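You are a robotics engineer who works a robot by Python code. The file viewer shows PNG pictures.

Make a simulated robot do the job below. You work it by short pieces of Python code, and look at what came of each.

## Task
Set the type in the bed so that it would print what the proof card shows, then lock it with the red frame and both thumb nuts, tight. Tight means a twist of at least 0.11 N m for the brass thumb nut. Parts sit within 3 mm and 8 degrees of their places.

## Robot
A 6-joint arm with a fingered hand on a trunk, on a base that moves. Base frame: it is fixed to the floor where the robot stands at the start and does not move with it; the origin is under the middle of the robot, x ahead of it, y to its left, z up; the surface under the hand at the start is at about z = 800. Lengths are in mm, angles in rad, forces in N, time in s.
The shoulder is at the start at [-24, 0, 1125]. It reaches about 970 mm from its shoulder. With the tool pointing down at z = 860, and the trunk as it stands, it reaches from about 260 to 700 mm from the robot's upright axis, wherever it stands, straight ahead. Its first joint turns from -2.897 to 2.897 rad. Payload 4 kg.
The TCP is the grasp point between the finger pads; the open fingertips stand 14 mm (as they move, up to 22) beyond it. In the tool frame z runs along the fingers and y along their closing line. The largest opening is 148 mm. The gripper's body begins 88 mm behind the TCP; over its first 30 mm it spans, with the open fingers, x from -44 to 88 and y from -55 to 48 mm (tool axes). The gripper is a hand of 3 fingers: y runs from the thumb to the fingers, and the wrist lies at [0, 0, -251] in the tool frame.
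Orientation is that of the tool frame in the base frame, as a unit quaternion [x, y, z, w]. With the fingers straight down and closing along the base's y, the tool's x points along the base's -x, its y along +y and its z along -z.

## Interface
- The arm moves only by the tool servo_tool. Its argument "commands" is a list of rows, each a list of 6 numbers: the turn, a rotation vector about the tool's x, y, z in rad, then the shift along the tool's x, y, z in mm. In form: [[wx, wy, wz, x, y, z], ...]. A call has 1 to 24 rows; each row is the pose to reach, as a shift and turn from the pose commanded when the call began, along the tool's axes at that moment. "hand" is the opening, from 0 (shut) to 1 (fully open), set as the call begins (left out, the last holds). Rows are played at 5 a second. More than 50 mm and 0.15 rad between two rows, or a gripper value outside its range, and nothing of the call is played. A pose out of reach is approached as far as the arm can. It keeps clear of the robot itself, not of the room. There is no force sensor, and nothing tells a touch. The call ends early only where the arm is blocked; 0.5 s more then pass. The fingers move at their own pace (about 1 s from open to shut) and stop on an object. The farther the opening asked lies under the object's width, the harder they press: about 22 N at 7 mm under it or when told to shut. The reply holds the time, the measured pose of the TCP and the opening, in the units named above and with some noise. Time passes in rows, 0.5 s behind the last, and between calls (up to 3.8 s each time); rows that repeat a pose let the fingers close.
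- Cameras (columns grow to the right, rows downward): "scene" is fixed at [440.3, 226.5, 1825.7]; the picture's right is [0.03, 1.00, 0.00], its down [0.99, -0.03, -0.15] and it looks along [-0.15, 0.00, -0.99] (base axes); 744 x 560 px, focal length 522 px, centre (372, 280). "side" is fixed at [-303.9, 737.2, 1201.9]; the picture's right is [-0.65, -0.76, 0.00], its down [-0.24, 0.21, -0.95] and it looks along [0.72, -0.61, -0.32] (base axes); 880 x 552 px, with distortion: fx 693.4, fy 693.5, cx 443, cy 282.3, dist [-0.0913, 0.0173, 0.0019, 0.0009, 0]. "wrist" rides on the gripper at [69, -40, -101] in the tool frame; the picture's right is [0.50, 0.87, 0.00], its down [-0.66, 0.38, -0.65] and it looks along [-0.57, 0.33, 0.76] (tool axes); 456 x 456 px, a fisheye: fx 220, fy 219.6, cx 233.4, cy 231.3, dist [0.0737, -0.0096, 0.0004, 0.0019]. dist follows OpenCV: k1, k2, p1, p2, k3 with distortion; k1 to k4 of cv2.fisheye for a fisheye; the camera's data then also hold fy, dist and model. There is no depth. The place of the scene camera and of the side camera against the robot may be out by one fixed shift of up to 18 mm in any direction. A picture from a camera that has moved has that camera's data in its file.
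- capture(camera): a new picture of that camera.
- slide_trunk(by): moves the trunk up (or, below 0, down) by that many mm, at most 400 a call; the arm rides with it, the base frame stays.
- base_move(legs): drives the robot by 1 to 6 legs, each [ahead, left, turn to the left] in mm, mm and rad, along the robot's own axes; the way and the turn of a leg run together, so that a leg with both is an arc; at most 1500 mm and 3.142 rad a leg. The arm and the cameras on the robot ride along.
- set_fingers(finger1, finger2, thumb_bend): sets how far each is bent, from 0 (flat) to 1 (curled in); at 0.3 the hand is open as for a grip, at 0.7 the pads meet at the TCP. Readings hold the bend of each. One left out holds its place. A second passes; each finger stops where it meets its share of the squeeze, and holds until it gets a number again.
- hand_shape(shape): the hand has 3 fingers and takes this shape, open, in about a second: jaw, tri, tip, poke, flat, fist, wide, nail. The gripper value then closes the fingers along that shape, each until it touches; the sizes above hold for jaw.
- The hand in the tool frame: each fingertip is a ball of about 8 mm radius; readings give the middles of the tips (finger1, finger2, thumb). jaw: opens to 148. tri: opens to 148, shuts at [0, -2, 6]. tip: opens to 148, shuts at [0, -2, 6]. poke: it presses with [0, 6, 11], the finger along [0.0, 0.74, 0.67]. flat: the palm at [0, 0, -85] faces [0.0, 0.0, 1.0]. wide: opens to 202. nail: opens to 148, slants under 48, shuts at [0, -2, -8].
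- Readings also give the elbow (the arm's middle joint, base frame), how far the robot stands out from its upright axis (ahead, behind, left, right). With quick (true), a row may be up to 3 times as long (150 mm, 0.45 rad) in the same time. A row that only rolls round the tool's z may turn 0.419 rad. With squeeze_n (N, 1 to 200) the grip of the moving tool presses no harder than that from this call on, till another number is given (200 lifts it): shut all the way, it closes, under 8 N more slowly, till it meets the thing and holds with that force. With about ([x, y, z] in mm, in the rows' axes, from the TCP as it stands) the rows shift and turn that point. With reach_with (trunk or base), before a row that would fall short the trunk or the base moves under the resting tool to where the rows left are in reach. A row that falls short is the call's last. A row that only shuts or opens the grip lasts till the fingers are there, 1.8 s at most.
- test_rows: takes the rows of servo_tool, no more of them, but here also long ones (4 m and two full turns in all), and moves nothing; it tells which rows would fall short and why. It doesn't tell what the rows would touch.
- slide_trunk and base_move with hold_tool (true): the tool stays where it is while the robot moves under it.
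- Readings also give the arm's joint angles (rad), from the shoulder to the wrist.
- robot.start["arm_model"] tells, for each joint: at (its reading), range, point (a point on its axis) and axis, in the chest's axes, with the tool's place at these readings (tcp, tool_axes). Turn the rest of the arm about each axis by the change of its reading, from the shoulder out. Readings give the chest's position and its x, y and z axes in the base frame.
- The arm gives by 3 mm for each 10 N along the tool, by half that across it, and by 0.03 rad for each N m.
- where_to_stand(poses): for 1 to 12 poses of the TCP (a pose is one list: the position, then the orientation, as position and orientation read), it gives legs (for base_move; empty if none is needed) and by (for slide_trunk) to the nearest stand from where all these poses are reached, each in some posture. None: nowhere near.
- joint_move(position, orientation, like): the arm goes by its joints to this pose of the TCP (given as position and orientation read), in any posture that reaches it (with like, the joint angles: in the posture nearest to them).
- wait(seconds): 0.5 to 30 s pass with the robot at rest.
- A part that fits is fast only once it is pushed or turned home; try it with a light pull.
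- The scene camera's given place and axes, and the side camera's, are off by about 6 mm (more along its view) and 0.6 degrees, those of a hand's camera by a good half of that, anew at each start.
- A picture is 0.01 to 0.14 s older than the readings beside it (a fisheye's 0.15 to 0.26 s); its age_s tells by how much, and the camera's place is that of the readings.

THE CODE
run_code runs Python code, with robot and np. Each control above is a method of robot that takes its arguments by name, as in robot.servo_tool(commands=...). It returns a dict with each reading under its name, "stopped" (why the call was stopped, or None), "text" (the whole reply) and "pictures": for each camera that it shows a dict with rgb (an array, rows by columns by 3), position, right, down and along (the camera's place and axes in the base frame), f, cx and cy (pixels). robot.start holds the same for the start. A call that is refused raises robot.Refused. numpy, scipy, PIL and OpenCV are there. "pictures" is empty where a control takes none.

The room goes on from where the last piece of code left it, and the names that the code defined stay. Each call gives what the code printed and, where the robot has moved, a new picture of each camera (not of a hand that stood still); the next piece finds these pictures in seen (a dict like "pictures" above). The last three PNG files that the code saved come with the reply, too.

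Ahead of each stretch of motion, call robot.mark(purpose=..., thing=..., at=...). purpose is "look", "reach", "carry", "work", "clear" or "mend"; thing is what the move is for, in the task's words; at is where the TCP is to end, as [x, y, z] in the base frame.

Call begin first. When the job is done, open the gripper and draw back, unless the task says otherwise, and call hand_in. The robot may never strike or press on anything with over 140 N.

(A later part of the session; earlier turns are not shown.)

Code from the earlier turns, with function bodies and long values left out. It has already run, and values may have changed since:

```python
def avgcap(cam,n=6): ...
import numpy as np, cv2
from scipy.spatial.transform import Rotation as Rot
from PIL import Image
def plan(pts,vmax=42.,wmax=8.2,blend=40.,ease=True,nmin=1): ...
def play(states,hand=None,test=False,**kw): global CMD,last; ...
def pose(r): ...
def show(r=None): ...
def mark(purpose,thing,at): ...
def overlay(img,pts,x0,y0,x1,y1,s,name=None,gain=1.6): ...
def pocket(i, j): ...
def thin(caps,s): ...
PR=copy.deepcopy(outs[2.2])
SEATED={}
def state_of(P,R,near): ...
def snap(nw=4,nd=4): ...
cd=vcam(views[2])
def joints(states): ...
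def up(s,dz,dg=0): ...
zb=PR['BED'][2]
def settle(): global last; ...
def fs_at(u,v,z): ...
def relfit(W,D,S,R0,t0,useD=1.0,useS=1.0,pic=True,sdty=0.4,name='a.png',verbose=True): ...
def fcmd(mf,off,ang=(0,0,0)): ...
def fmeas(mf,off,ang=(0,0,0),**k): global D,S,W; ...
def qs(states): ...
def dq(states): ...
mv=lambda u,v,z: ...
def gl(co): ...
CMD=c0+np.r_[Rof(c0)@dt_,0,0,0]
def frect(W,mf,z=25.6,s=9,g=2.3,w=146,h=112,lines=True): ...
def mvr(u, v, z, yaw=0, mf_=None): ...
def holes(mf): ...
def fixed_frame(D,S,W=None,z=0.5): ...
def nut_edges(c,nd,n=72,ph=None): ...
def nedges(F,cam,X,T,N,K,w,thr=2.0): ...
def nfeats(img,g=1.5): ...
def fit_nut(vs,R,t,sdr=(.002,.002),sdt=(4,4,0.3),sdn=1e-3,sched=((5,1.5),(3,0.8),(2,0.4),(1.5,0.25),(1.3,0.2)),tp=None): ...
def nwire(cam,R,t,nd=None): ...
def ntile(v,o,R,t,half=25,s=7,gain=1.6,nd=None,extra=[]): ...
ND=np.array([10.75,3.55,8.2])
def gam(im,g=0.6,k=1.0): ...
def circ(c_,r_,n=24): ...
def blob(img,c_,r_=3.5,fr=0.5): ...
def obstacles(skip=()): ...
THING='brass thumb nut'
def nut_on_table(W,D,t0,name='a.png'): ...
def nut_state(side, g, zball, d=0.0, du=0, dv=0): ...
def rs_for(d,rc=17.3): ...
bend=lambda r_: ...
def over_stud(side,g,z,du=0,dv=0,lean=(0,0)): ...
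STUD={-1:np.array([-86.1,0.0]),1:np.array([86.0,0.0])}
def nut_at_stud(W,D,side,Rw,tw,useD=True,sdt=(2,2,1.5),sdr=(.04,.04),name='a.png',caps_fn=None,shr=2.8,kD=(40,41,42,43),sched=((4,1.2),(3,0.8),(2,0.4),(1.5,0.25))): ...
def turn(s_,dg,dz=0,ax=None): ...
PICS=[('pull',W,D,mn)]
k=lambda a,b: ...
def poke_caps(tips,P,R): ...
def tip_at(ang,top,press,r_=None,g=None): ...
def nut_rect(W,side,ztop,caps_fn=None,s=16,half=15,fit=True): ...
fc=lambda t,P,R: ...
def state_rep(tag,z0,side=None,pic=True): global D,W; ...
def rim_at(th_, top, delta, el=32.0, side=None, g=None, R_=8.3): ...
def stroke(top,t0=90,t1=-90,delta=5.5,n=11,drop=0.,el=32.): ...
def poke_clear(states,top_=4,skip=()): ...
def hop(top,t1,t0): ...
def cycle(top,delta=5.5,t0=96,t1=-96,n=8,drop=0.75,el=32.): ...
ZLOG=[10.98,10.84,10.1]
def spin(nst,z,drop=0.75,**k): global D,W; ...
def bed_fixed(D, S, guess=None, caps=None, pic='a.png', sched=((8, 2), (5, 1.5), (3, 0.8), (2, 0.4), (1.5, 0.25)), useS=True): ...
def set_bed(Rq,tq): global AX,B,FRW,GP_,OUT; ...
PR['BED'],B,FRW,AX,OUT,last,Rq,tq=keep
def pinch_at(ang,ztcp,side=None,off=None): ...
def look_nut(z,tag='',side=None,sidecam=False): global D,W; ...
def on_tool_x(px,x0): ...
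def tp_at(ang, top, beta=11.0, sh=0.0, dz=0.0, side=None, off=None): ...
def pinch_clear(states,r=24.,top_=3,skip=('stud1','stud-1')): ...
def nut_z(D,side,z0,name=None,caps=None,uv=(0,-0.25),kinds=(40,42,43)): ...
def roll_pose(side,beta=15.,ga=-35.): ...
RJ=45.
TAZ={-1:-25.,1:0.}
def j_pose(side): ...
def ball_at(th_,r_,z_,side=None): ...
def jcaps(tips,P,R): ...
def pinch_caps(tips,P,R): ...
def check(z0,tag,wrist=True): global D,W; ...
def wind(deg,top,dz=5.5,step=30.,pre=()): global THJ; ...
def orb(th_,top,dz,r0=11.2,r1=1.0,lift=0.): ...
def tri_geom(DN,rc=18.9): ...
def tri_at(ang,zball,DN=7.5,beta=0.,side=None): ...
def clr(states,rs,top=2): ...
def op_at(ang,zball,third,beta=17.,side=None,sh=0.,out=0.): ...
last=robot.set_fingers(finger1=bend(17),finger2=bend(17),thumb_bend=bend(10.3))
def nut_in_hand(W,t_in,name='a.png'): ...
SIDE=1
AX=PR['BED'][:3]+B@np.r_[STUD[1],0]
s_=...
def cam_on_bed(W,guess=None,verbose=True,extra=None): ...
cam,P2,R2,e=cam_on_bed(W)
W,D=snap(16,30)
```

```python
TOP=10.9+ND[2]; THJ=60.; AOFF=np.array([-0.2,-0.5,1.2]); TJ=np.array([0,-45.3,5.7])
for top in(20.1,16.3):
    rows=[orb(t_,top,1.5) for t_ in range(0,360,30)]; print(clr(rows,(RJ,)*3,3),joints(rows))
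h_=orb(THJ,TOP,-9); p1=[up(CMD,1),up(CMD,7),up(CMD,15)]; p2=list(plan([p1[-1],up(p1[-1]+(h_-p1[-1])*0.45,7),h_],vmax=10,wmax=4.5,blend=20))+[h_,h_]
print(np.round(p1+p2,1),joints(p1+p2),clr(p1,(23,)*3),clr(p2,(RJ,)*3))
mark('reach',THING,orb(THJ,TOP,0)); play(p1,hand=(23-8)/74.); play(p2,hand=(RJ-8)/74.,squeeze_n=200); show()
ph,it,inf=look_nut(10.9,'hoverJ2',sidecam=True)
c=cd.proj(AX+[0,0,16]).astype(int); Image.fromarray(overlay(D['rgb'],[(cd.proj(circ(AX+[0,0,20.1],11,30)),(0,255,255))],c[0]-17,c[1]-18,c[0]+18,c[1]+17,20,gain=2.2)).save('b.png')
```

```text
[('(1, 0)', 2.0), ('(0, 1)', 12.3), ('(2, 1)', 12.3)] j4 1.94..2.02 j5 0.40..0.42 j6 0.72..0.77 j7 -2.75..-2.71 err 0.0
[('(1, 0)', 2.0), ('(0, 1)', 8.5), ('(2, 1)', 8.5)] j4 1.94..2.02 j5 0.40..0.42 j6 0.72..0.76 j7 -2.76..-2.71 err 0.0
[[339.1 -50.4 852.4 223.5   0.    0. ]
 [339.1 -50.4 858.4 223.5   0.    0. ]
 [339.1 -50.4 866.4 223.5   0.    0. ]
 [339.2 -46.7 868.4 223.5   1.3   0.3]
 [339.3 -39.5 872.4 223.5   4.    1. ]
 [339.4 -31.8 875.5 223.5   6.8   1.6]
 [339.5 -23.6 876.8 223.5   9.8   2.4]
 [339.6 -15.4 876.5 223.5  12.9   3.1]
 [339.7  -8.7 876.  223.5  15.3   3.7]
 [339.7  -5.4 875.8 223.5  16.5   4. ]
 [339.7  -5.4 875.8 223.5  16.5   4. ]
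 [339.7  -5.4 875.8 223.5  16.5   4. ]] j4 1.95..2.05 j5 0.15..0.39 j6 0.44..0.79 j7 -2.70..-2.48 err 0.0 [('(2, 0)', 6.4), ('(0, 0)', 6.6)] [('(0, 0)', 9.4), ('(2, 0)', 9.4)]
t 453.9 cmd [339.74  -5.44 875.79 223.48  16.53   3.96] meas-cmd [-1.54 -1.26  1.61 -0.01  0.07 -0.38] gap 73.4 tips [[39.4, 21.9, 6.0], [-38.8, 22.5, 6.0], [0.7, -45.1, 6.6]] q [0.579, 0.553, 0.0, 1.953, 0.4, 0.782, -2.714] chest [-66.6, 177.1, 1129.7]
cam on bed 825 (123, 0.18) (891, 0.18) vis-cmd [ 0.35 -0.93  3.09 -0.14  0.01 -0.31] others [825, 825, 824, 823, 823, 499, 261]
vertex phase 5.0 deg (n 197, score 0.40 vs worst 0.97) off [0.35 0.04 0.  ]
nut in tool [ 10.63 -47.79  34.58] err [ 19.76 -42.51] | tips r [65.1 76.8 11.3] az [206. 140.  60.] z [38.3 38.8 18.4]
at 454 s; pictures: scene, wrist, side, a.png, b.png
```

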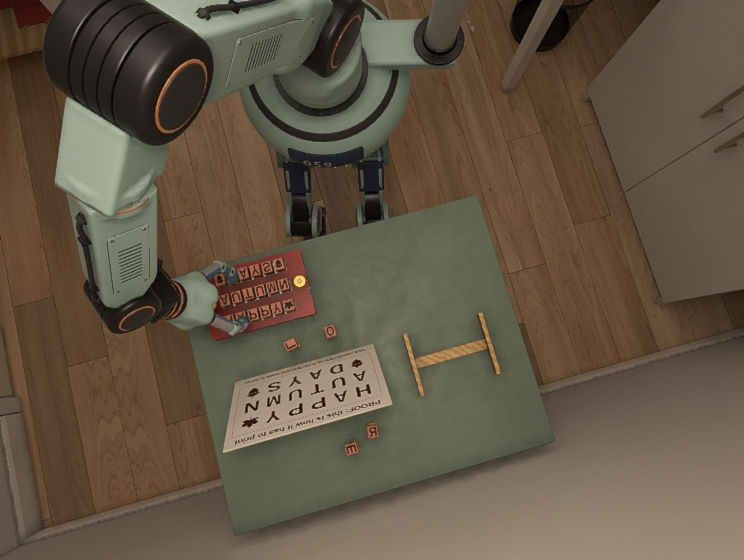

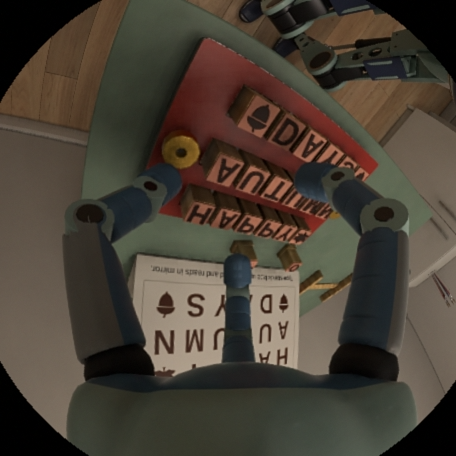

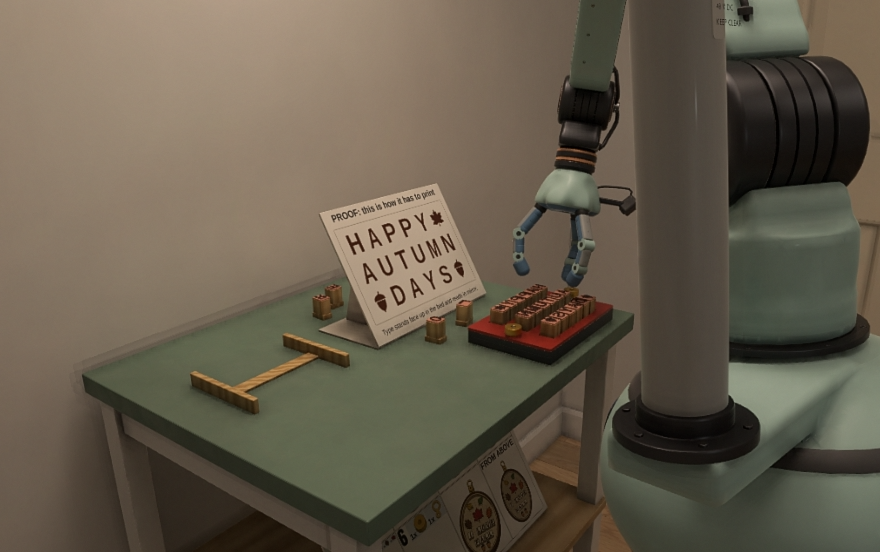

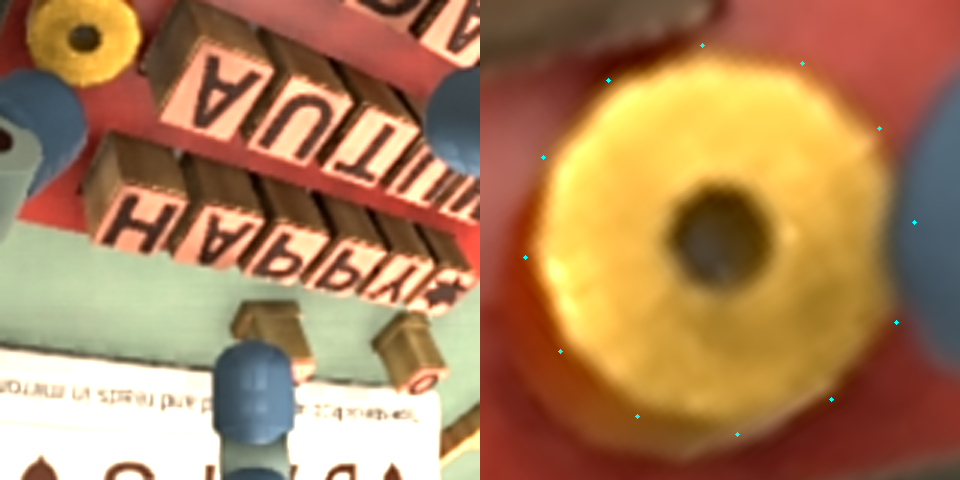

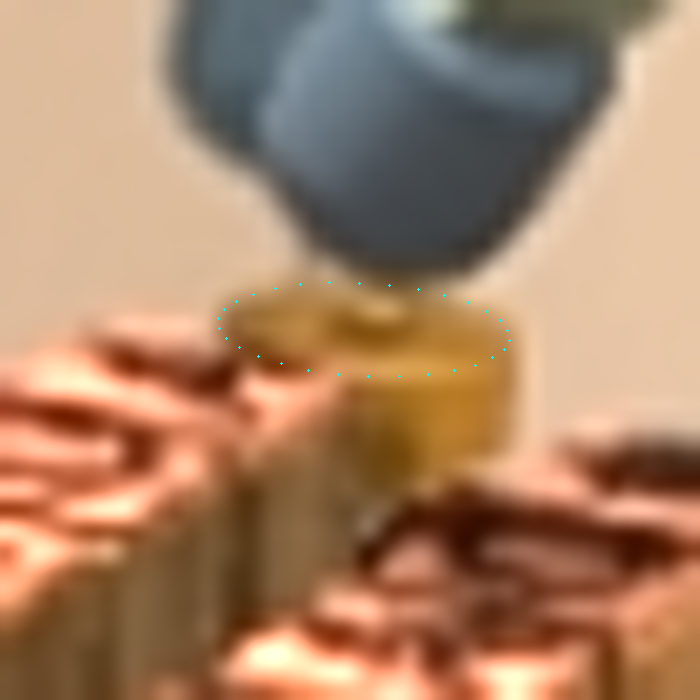

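```python
def top_z(D,z0,side=1):
    P_,R_=pose(last); c_=PR['BED'][:3]+B@np.r_[STUD[side]+[0.4,-0.55],z0]; oth=[(B,pocket(*k_)-[0,0,7.4]) for k_ in SEATED]
    v=dict(rgb=D['rgb'],cam=cd,caps=thin(jcaps(last['fingertips'],P_+[0.8,1,1],R_)[:9],-0.5),others=oth,ws=0.6,kinds=(40,42))
    Rn,tn,_,out,sd=fit_nut([v],np.eye(3),c_,sdr=(1e-3,1e-3),sdt=(0.05,0.05,3),sched=((3,1.2),(2.5,0.8),(2,0.4),(1.5,0.25)))
    z=tn[2]-zb; print('side z %.2f sd %.2f'%(z,sd['x'][4]),out[0]['rep']); c=cd.proj(AX+[0,0,16]).astype(int)
    Image.fromarray(overlay(D['rgb'],[(out[0]['e'],(0,255,255)),(cd.proj(circ(tn+[0,0,ND[2]],11,16)),(255,0,255))],c[0]-17,c[1]-18,c[0]+18,c[1]+17,16,gain=2.2)).save('b.png'); return z
def wrist_z(W,inf,z0,side=1):
    c_=PR['BED'][:3]+B@np.r_[STUD[side]+UVW,z0]; v=dict(rgb=W['rgb'],cam=inf['cam'],caps=thin(jcaps(W['rd']['fingertips'],inf['P'],inf['R'])[:9],1.0),others=[(B,pocket(*k_)-[0,0,7.4]) for k_ in SEATED],kinds=(40,41,42))
    Rn,tn,_,out,sd=fit_nut([v],np.eye(3),c_,sdr=(1e-3,1e-3),sdt=(0.05,0.05,3),sched=((3,1.2),(2.5,0.8),(2,0.4),(1.5,0.25))); print('wrist z %.2f sd %.2f'%(tn[2]-zb,sd['x'][4]),out[0]['rep']); return tn[2]-zb
UVW=np.array([0.35,0.04])
def check2(z0,tag):
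    global W,D
    D=avgcap('side',30); Ra,ta=bed_fixed(D,None,FRW,caps=jcaps(last['fingertips'],*pose(last)),pic=None,useS=False,sched=((6,2),(4,1.2),(3,0.8),(2,0.4),(1.5,0.25)))
    if np.linalg.norm((ta-FRW[1])[:2])>0.7 or abs(np.degrees(Rot.from_matrix(FRW[0].T@Ra).as_rotvec()[2]))>0.4: print('BED MOVED'); set_bed(Ra,ta)
    z=top_z(D,z0); D_=D; ph,it,inf=look_nut(z,tag); zw=wrist_z(W,inf,z); D=D_; ZLOG.append(z); return z,zw,ph
print(check2(10.9,'base2'))
def wind(deg,top,dz=5.0,step=30.,pre=(),hold=1):
    global THJ
    n=int(np.ceil(deg/step)); rows=list(pre)+[orb(THJ-deg*(i+1)/n,top-1.0*deg/360*(i+1)/n,dz) for i in range(n)]; rows+=[rows[-1]]*hold; THJ-=deg
    mark('work',THING,rows[-1]); play(rows); show()
wind(300,TOP,pre=[orb(60,TOP,-3),orb(60,TOP,2),orb(60,TOP,5)]); print(check2(10.1,'w2a'))
```

```text
frame moved [ 8.44  0.09 -0.01] turned -0.72 sd [0.25 0.13] [{300: (27, -0.06, 0.2), 301: (17, -0.06, 0.08), 310: (98, -0.01, 0.04), 311: (58, -0.01, 0.05)}]
side z 11.38 sd 0.24 {40: (28, -0.21, 0.3), 42: (9, -0.54, 0.54)}
cam on bed 825 (123, 0.17) (892, 0.19) vis-cmd [ 0.35 -0.94  3.09 -0.14  0.01 -0.31] others [825, 825, 824, 822, 821, 500, 258]
vertex phase 5.0 deg (n 194, score 0.37 vs worst 0.99) off [ 0.48 -0.16  0.  ]
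nut in tool [ 10.83 -47.77  34.08] err [ 19.96 -42.49] | tips r [65.2 77.  11.4] az [206. 140.  61.] z [37.8 38.4 17.9]
wrist z 10.89 sd 0.17 {40: (34, -0.14, 0.17), 41: (30, -0.12, 0.14), 42: (14, -0.03, 0.13)}
(np.float64(11.375913906914434), np.float64(10.888602153154693), np.float64(5.0))
t 457.2 cmd [336.29   5.25 861.   223.48  16.53   3.96] meas-cmd [-2.19 -4.85  6.3  -0.26 -1.06 -0.67] gap 72.1 tips [[39.4, 21.9, 6.0], [-38.8, 22.5, 6.0], [-0.5, -43.1, 6.7]] q [0.56, 0.559, 0.0, 1.984, 0.405, 0.726, -2.704] chest [-66.9, 177.0, 1130.0]
frame moved [ 8.43  0.03 -0.01] turned -0.74 sd [0.25 0.13] [{300: (27, -0.07, 0.21), 301: (18, -0.06, 0.07), 310: (98, 0.0, 0.05), 311: (58, 0.01, 0.05)}]
side z 9.21 sd 0.66 {42: (3, -0.01, 0.23)}
cam on bed 813 (121, 0.2) (888, 0.19) vis-cmd [ 0.29 -4.1   6.88 -0.63 -1.1  -0.49] others [813, 484, 432, 429, 428, 401, 232]
vertex phase 1.0 deg (n 148, score 0.38 vs worst 0.85) off [0.07 0.75 0.01]
nut in tool [  7.71 -52.18  24.42] err [ 16.84 -46.9 ] | tips r [73.5 81.4  9.1] az [205. 145. 115.] z [28.7 28.9 10.3]
wrist z 10.70 sd 0.21 {40: (19, -0.25, 0.28), 41: (28, 0.04, 0.18), 42: (11, -0.15, 0.15)}
(np.float64(9.213830223950708), np.float64(10.695430871376288), np.float64(1.0))
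at 457 s; pictures: scene, wrist, side, b.png, a.png
```

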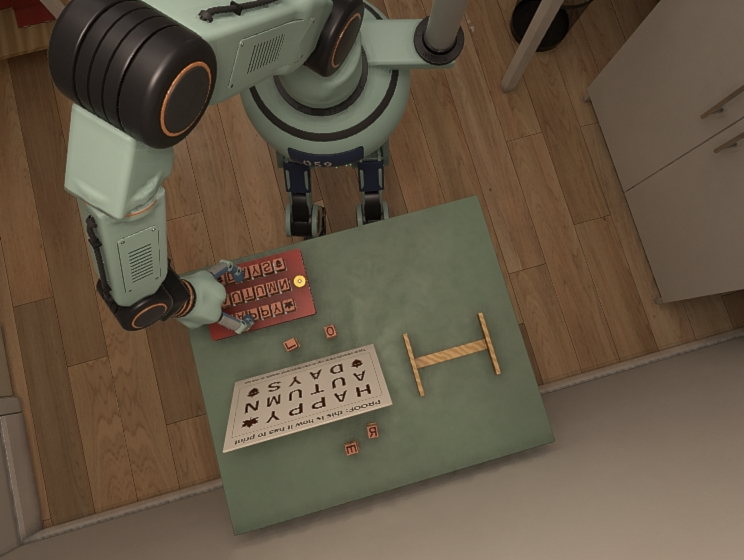

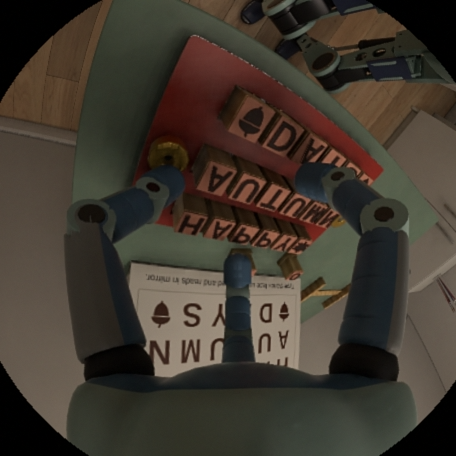

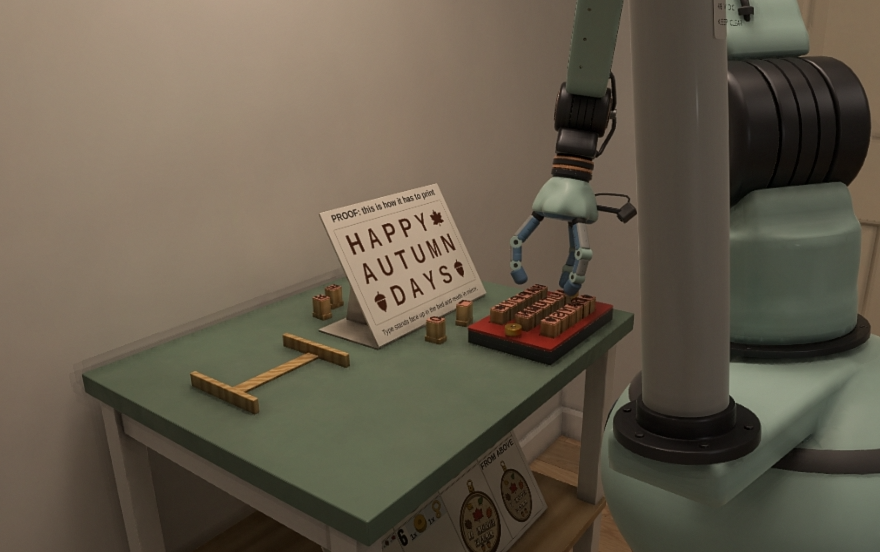

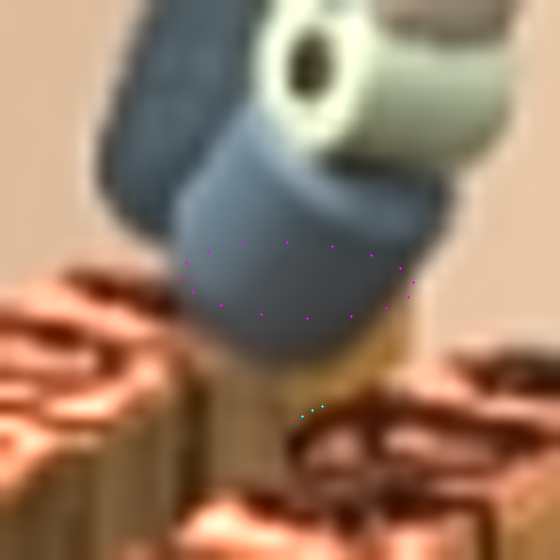

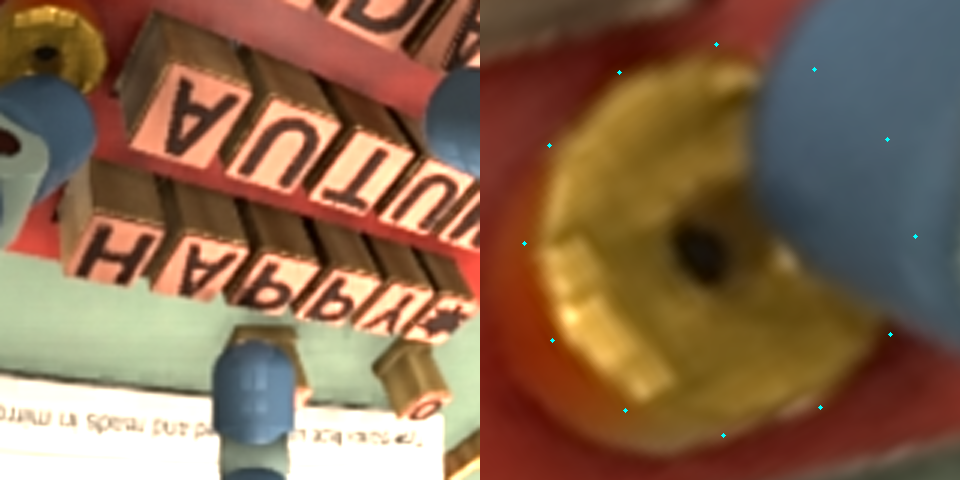

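```python
def wind(deg,top,dz=4.0,step=30.,pre=(),hold=1,taz=None):
    global THJ
    n=int(np.ceil(deg/step)); rows=list(pre); t0=TAZ[SIDE]
    for i in range(n):
        if taz is not None: TAZ[SIDE]=t0+(taz-t0)*min(1,(i+1)/12)
        rows.append(orb(THJ-deg*(i+1)/n,top-1.0*deg/360*(i+1)/n,dz))
    rows+=[rows[-1]]*hold; THJ-=deg; print(clr([up(r_,3) for r_ in rows],(RJ,)*3,2),joints(rows))
    mark('work',THING,rows[-1]); play(rows); show()
wind(690,10.7+ND[2],dz=4.2,taz=-30.,step=30.); print(THJ%360,check2(9.0,'w2b'))
```

```text
[('(1, 0)', 2.0), ('(1, 2)', 10.6)] j4 1.95..2.07 j5 0.43..0.65 j6 0.62..0.74 j7 -2.68..-2.40 err 0.0
t 462.5 cmd [353.02   7.22 860.52 193.48  16.3   -4.83] meas-cmd [-5.22 -7.02  7.68 -0.77 -1.65  0.28] gap 81.3 tips [[39.4, 21.9, 6.0], [-38.8, 22.5, 6.0], [-0.1, -50.9, 7.6]] q [0.578, 0.525, 0.0, 2.054, 0.592, 0.616, -2.363] chest [-67.5, 177.4, 1128.6]
frame moved [ 8.4   0.17 -0.01] turned -0.62 sd [0.25 0.13] [{300: (27, -0.08, 0.2), 301: (15, -0.05, 0.07), 310: (98, -0.01, 0.04), 311: (58, 0.0, 0.07)}]
side z 9.16 sd 0.63 {42: (3, -0.03, 0.19)}
cam on bed 738 (99, 0.83) (924, 0.22) vis-cmd [-4.   -5.23  8.1  -0.99 -1.67  0.35] others [738, 738, 737, 737, 737, 736, 212]
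vertex phase 1.0 deg (n 80, score 0.57 vs worst 0.84) off [-0.12  0.56  0.  ]
nut in tool [ -3.58 -54.47  25.03] err [  5.55 -49.19] | tips r [80.9 77.7  3.6] az [ 181.  122. -102.] z [29.4 29.4  8.6]
wrist z 9.93 sd 0.25 {40: (2, -1.42, 1.42), 41: (21, -0.0, 0.37), 42: (7, -0.14, 0.14)}
150.0 (np.float64(9.159142317523106), np.float64(9.926691140538196), np.float64(1.0))
at 463 s; pictures: scene, wrist, side, b.png, a.png
```

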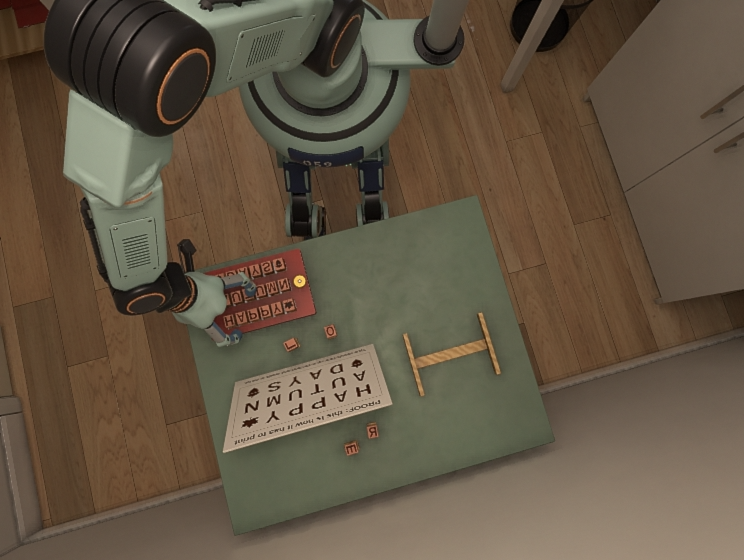

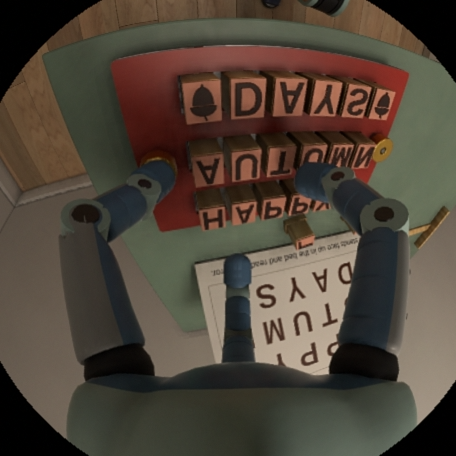

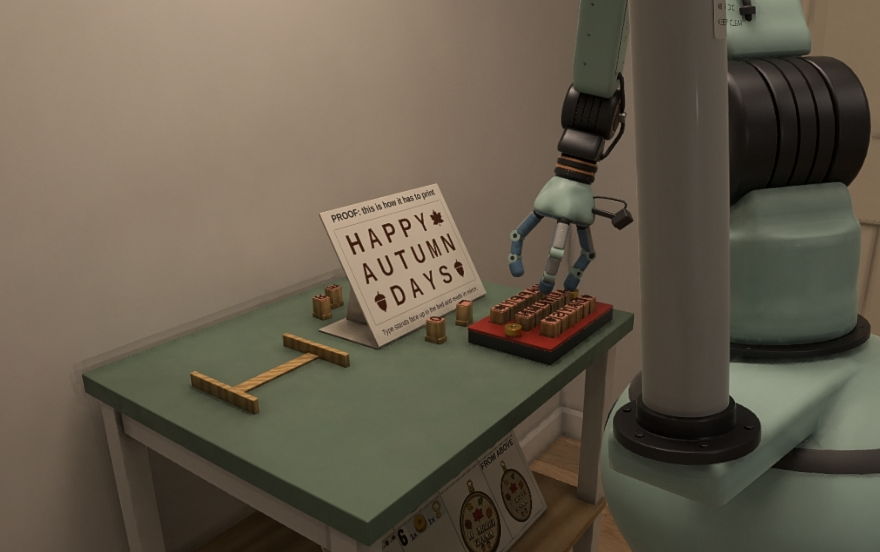

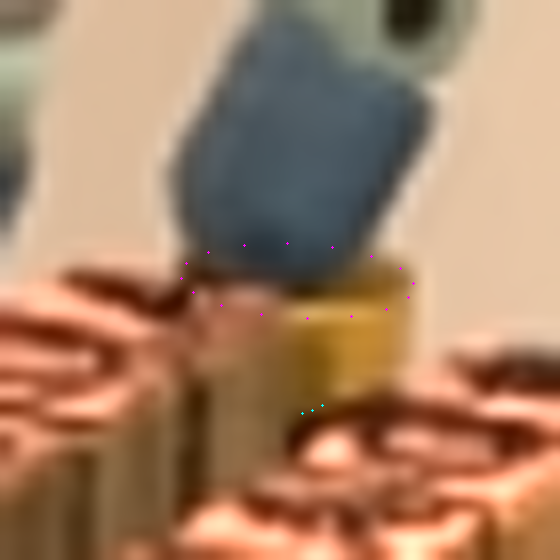

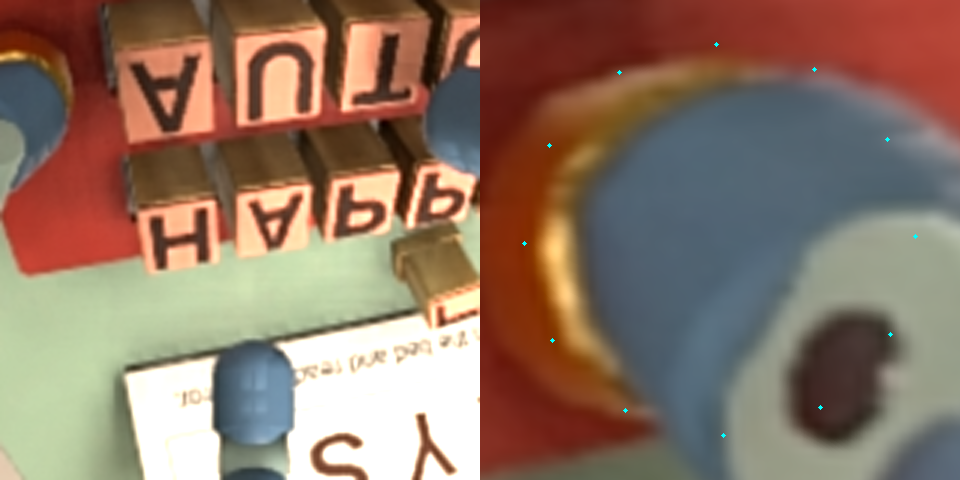

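```python
TOP=9.9+ND[2]
rows=[ball_at(170,5,TOP+6),ball_at(-110,2,TOP+9.5),ball_at(120,6,TOP+14),ball_at(118,14,TOP+13.5),ball_at(118,15,TOP+13),ball_at(118,15,TOP+13),ball_at(118,15,TOP+13)]
print(clr(rows[2:],(RJ,)*3,2)); mark('mend',THING,rows[-1]); play(rows); show(); print(check2(9.9,'free2'))
```

```text
[('(1, 0)', 6.7), ('(0, 0)', 13.6)]
t 464.4 cmd [361.32   7.25 870.53 193.48  16.3   -4.83] meas-cmd [-0.62 -2.35  1.87 -0.12  0.3  -0.15] gap 74.0 tips [[39.4, 21.9, 6.0], [-38.8, 22.5, 6.0], [-0.6, -45.1, 6.2]] q [0.576, 0.536, 0.0, 2.021, 0.616, 0.658, -2.386] chest [-66.2, 175.7, 1129.6]
frame moved [ 8.4   0.21 -0.01] turned -0.6 sd [0.25 0.13] [{300: (27, -0.08, 0.2), 301: (18, -0.05, 0.06), 310: (98, -0.02, 0.04), 311: (58, 0.01, 0.08)}]
side z 11.57 sd 0.21 {40: (34, -0.06, 0.16), 42: (9, -0.71, 0.81)}
cam on bed 720 (181, 0.4) (872, 0.23) vis-cmd [-0.41 -1.31  2.62 -0.28 -0.08  0.2 ] others [720, 711, 709, 697, 693, 332, 226]
vertex phase 9.0 deg (n 168, score 0.48 vs worst 1.02) off [ 0.34 -0.54 -0.  ]
nut in tool [  7.87 -63.61  23.22] err [ 17.   -58.34] | tips r [83.  90.5 15.4] az [172. 119. 116.] z [32.2 32.1 12.4]
wrist z 10.48 sd 0.21 {40: (33, -0.35, 0.38), 41: (31, -0.27, 0.31), 42: (3, 0.1, 0.12)}
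(np.float64(11.565638515777891), np.float64(10.48311016185653), np.float64(9.0))
at 464 s; pictures: scene, wrist, side, b.png, a.png
```

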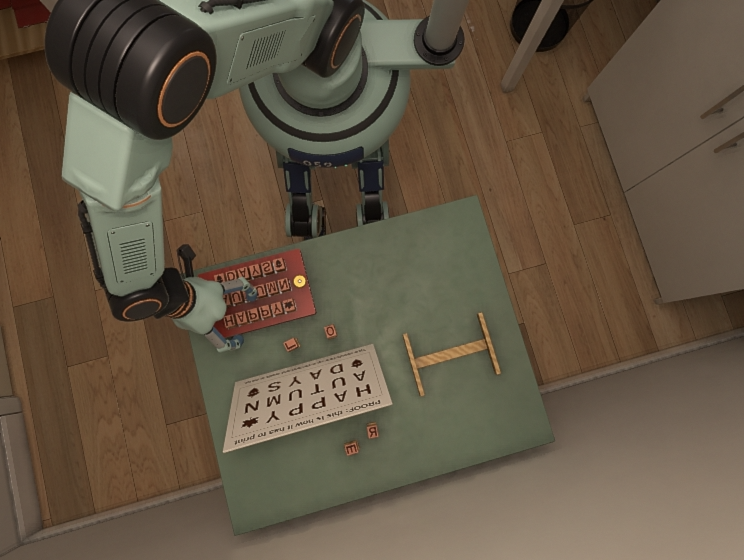

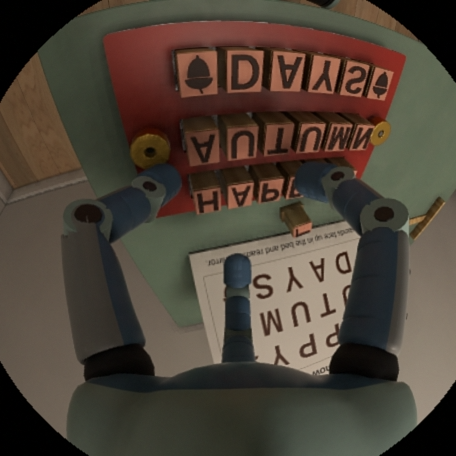

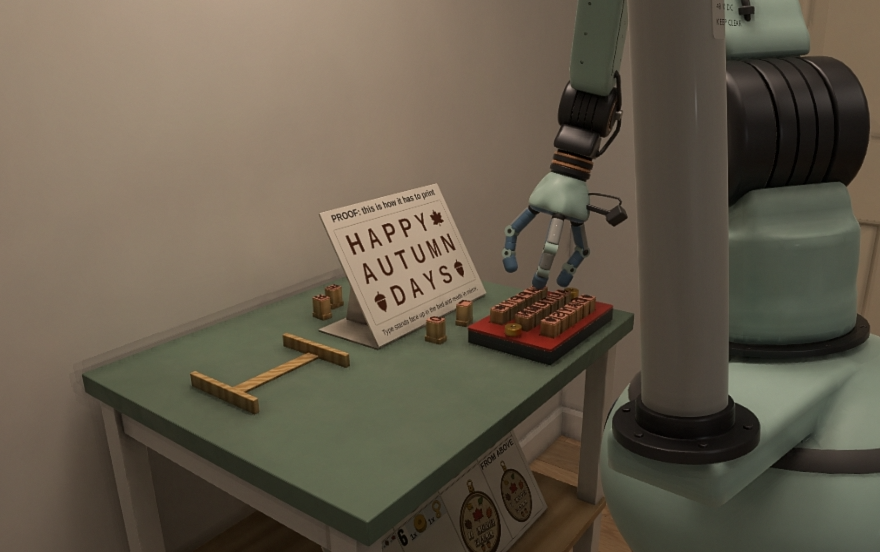

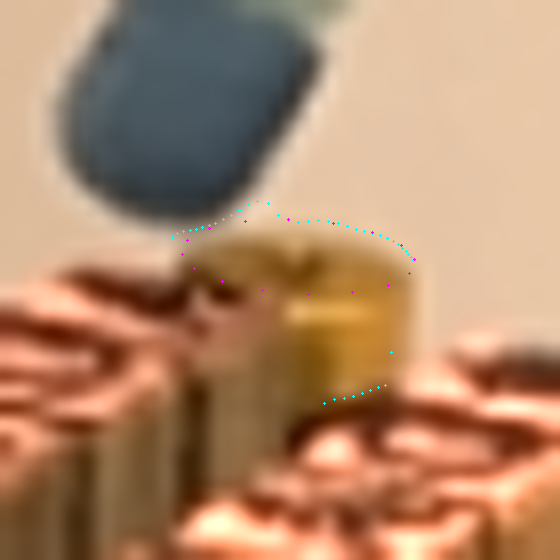

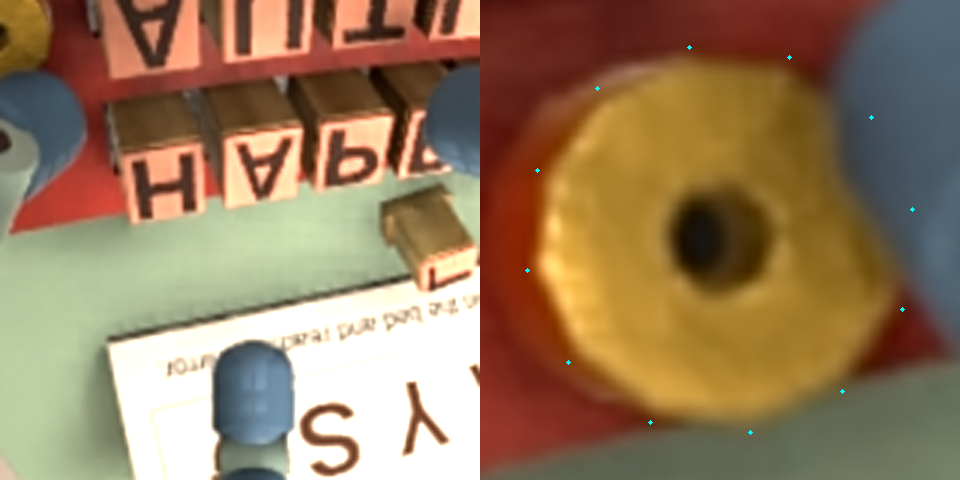

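```python
def top_lum(D,cols=(1,2,3,4,5),verbose=True):
    Y=D['rgb']@[.299,.587,.114]; ax=PR['BED'][:3]+B@np.r_[STUD[1]+[0.4,-0.55],0]; c=cd.proj(ax+[0,0,19]); zs=[]
    E=cd.proj(circ(ax+[0,0,19],11,360)); k=(cd.proj(ax+[0,0,18])-cd.proj(ax+[0,0,19]))[1]
    for dx in cols:
        x=int(round(c[0]))+dx; m=(np.abs(E[:,0]-x)<0.25); ye=E[m,1].min(); y0=int(round(ye))-4; pr=Y[y0:y0+10,x]
        g=pr[:-1]-pr[1:]; i=int(np.argmax(g)); j=np.arange(max(0,i-1),min(9,i+2)); w=np.clip(g[j],0,None); y=y0+0.5+(w*j).sum()/w.sum()
        zs.append(19-(y-ye)/k-ND[2])
    if verbose: print(np.round(zs,2))
    return np.array(zs)
D0J=[p for p in PICS if p[0]=='hoverJ2'][0][2]
top_lum(D0J,(-5,-4,-3,3,4,5,6)); top_lum(D,(-1,0,1,2,3,4,5,6))
c=cd.proj(AX+[0,0,16]).astype(int); Image.fromarray(np.hstack([overlay(x['rgb'],[(cd.proj(circ(AX+B@[0.4,-0.55,20.1],11,30)),(0,255,255))],c[0]-12,c[1]-12,c[0]+13,c[1]+10,28,gain=2.2) for x in(D0J,D)])).save('b.png')
```

```text
[10.78  5.53  5.84  3.28  3.91 10.06 10.7 ]
[9.24 7.84 8.76 9.44 1.95 9.78 9.59 9.4 ]
at 464 s; pictures: b.png
```

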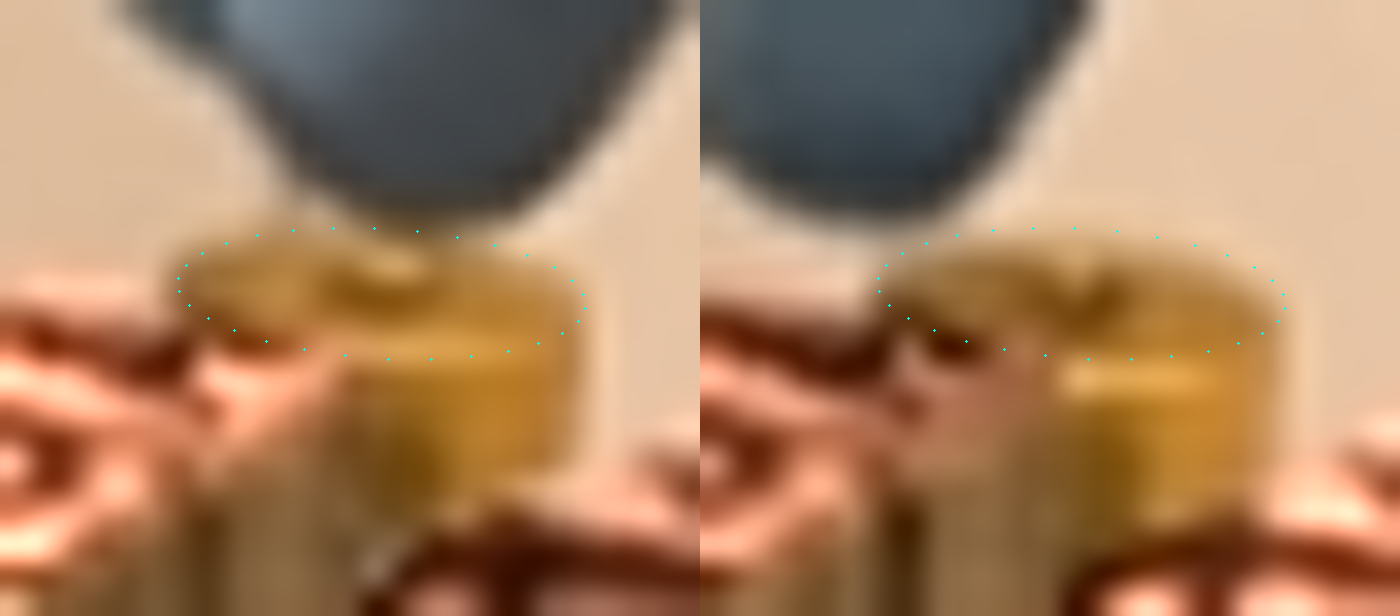

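```python
def top_lum(D,cols=(2,3,4,5),verbose=True):
    Y=D['rgb']@[.299,.587,.114]; ax=PR['BED'][:3]+B@np.r_[STUD[1]+[0.4,-0.55],0]; c=cd.proj(ax+[0,0,19]); zs=[]
    E=cd.proj(circ(ax+[0,0,19],11,720)); k=(cd.proj(ax+[0,0,18])-cd.proj(ax+[0,0,19]))[1]
    for dx in cols:
        x=int(round(c[0]))+dx; m=(np.abs(E[:,0]-x)<0.15); ye=E[m,1].min(); y0=int(round(ye))-3; pr=Y[y0:y0+9,x]; wl=pr[:2].min(); th=wl*0.85
        i=int(np.argmax(pr<th)); y=y0+i-1+(pr[i-1]-th)/(pr[i-1]-pr[i]); zs.append(19-(y-ye)/k-ND[2])
    if verbose: print('side z',np.round(zs,2),'median %.2f'%np.median(zs))
    return float(np.median(zs))
top_lum(D0J,(5,6)); top_lum(D,(5,6)); Z2=top_lum(D)
AOFF=np.array([-0.3,-1.0,2.2])
def rim_stroke(top,rc=13.3,zc=4.8,t0=118,t1=-118,n=10,drop=0.8):
    return [ball_at(t0,rc+1.2,top+8.5),ball_at(t0-3,rc,top+zc+0.5)]+[ball_at(t0+(t1-t0)*(i+1)/n,rc,top+zc-drop*(i+1)/n) for i in range(n)]
def rim_hop(top,t1=-118,t0=118):
    return [ball_at(t1,15,top+10.5),ball_at(180,6,top+13.5),ball_at(t0,14.5,top+12.5)]
def check3(tag,z0):
    global W,D
    D=avgcap('side',40); Ra,ta=bed_fixed(D,None,FRW,caps=jcaps(last['fingertips'],*pose(last)),pic=None,useS=False,sched=((6,2),(4,1.2),(3,0.8),(2,0.4),(1.5,0.25)))
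    if np.linalg.norm((ta-FRW[1])[:2])>0.7 or abs(np.degrees(Rot.from_matrix(FRW[0].T@Ra).as_rotvec()[2]))>0.4: print('BED MOVED'); set_bed(Ra,ta)
    z=top_lum(D); D_=D; ph,it,inf=look_nut(z0,tag); zw=wrist_z(W,inf,z0); D=D_; c=cd.proj(AX+[0,0,16]).astype(int)
    Image.fromarray(overlay(D['rgb'],[(cd.proj(circ(AX+B@[0.4,-0.55,16.2],11,30)),(0,255,255))],c[0]-12,c[1]-12,c[0]+13,c[1]+10,24,gain=2.2)).save('b.png'); return z,zw,ph
TOP=9.7+ND[2]; rows=rim_stroke(TOP)+rim_hop(TOP-0.6); rows+=[rows[-1]]*2; print(clr(rows,(RJ,)*3,2))
mark('work',THING,rows[-1]); play(rows); show(); print(check3('rim1',9.0))
```

```text
side z [14.72  9.54] median 12.13
side z [9.86 9.67] median 9.76
side z [ 9.98  9.99 10.01  9.86] median 9.99
[('(1, 0)', 5.7), ('(1, 2)', 8.6)]
t 467.9 cmd [361.04   7.42 868.23 193.48  16.3   -4.83] meas-cmd [ 0.66 -3.22  0.97 -0.1  -0.07 -0.21] gap 73.7 tips [[39.4, 21.9, 6.0], [-38.8, 22.5, 6.0], [-0.2, -43.6, 4.3]] q [0.571, 0.543, 0.0, 2.021, 0.625, 0.644, -2.389] chest [-66.3, 175.7, 1129.6]
frame moved [ 8.4   0.2  -0.01] turned -0.6 sd [0.25 0.13] [{300: (27, -0.09, 0.2), 301: (18, -0.04, 0.06), 310: (98, -0.01, 0.04), 311: (58, 0.01, 0.08)}]
side z [9.53 9.55 9.42 9.22] median 9.47
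cam on bed 703 (173, 0.58) (903, 0.24) vis-cmd [ 1.19 -1.07  0.79 -0.52 -0.33  0.07] others [703, 703, 690, 690, 689, 323, 231]
vertex phase 25.5 deg (n 193, score 0.76 vs worst 1.42) off [0.61 0.23 0.01]
nut in tool [  8.07 -63.7   21.73] err [ 17.21 -58.43] | tips r [83.6 91.1 16.5] az [171. 118. 119.] z [30.5 30.5 13.2]
wrist z 9.75 sd 0.19 {40: (37, -0.26, 0.42), 41: (32, -0.31, 0.31), 42: (6, 0.02, 0.26)}
(9.473132098727822, np.float64(9.754715432205671), np.float64(25.5))
at 468 s; pictures: scene, wrist, side, a.png, b.png
```

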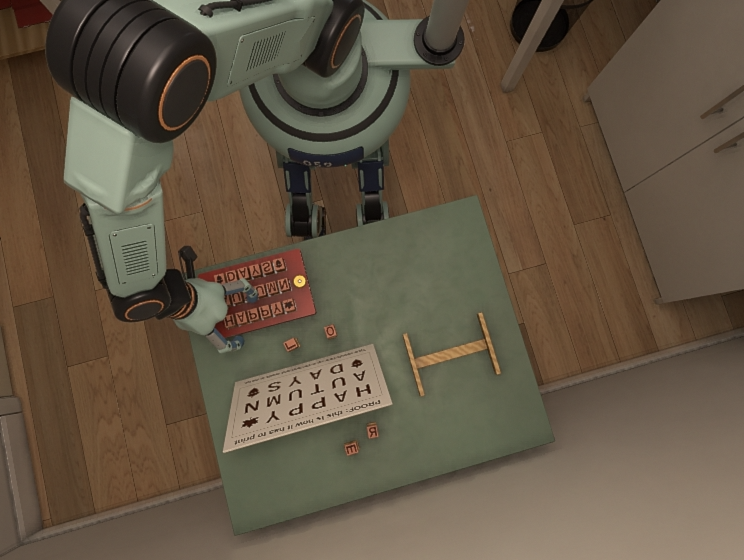

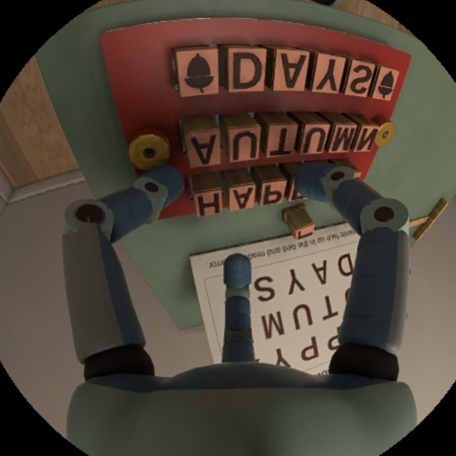

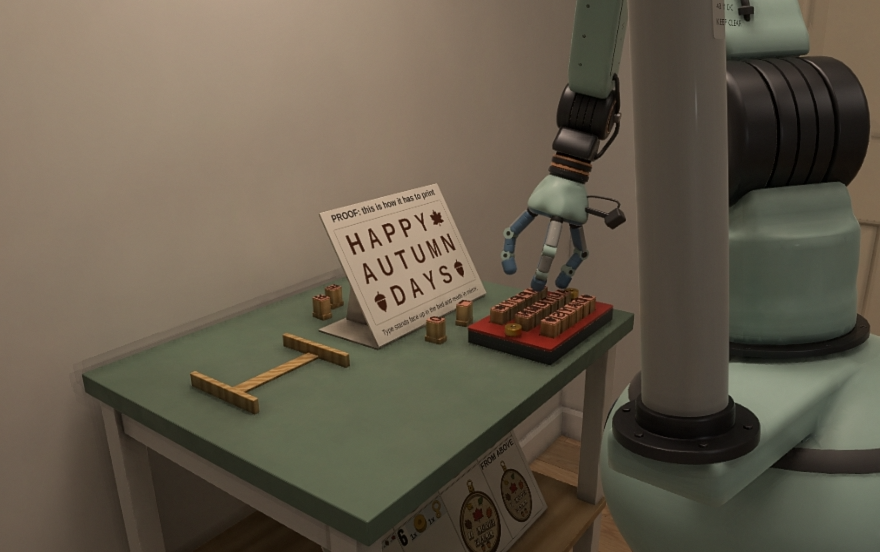

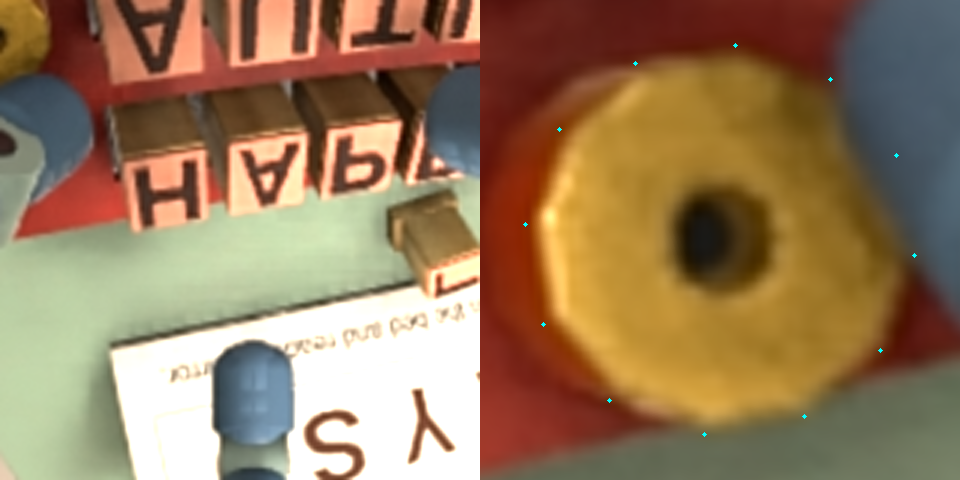

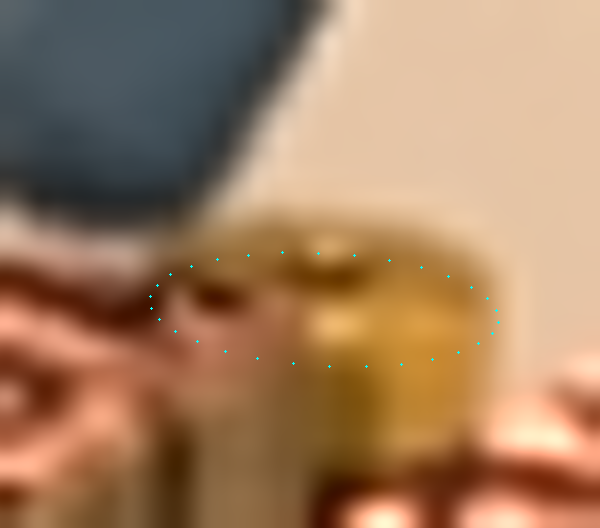

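```python
TOP=9.4+ND[2]; rows=[]
for i in range(2): rows+=rim_stroke(TOP-0.65*i,zc=4.5,t0=122,t1=-124,drop=0.65)+rim_hop(TOP-0.65*(i+1),t1=-124,t0=122)
rows+=[rows[-1]]*2; print(len(rows),clr(rows,(RJ,)*3,2))
mark('work',THING,rows[-1]); play(rows[:15]); play(rows[15:]); show(); print(check3('rim2',8.2))
```

```text
32 [('(1, 0)', 4.1), ('(1, 2)', 7.4)]
t 475.0 cmd [360.35   8.15 867.23 193.48  16.3   -4.83] meas-cmd [-1.25 -1.95  0.77 -0.1  -0.09 -0.32] gap 73.3 tips [[39.4, 21.9, 6.0], [-38.8, 22.5, 6.0], [0.1, -44.9, 5.9]] q [0.572, 0.539, 0.0, 2.033, 0.632, 0.639, -2.4] chest [-66.2, 175.7, 1129.6]
frame moved [ 8.45  0.2  -0.01] turned -0.62 sd [0.25 0.13] [{300: (27, -0.07, 0.19), 301: (16, -0.03, 0.04), 310: (98, -0.01, 0.04), 311: (57, -0.0, 0.07)}]
side z [8.56 8.21 8.41 8.12] median 8.31
cam on bed 697 (177, 0.58) (889, 0.22) vis-cmd [-0.79 -0.58  2.04 -0.46 -0.26 -0.09] others [697, 697, 693, 486, 485, 319, 201]
vertex phase 27.0 deg (n 163, score 0.76 vs worst 1.24) off [0.55 0.04 0.01]
nut in tool [  5.48 -64.45  22.48] err [ 14.62 -59.18] | tips r [85.  90.1 14.9] az [173. 120. 128.] z [31.5 31.7 12.3]
wrist z 8.39 sd 0.21 {40: (29, -0.48, 0.62), 41: (32, -0.27, 0.27), 42: (6, 0.08, 0.3)}
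(8.311071928887456, np.float64(8.385074457312726), np.float64(27.0))
at 475 s; pictures: scene, wrist, side, a.png, b.png
```

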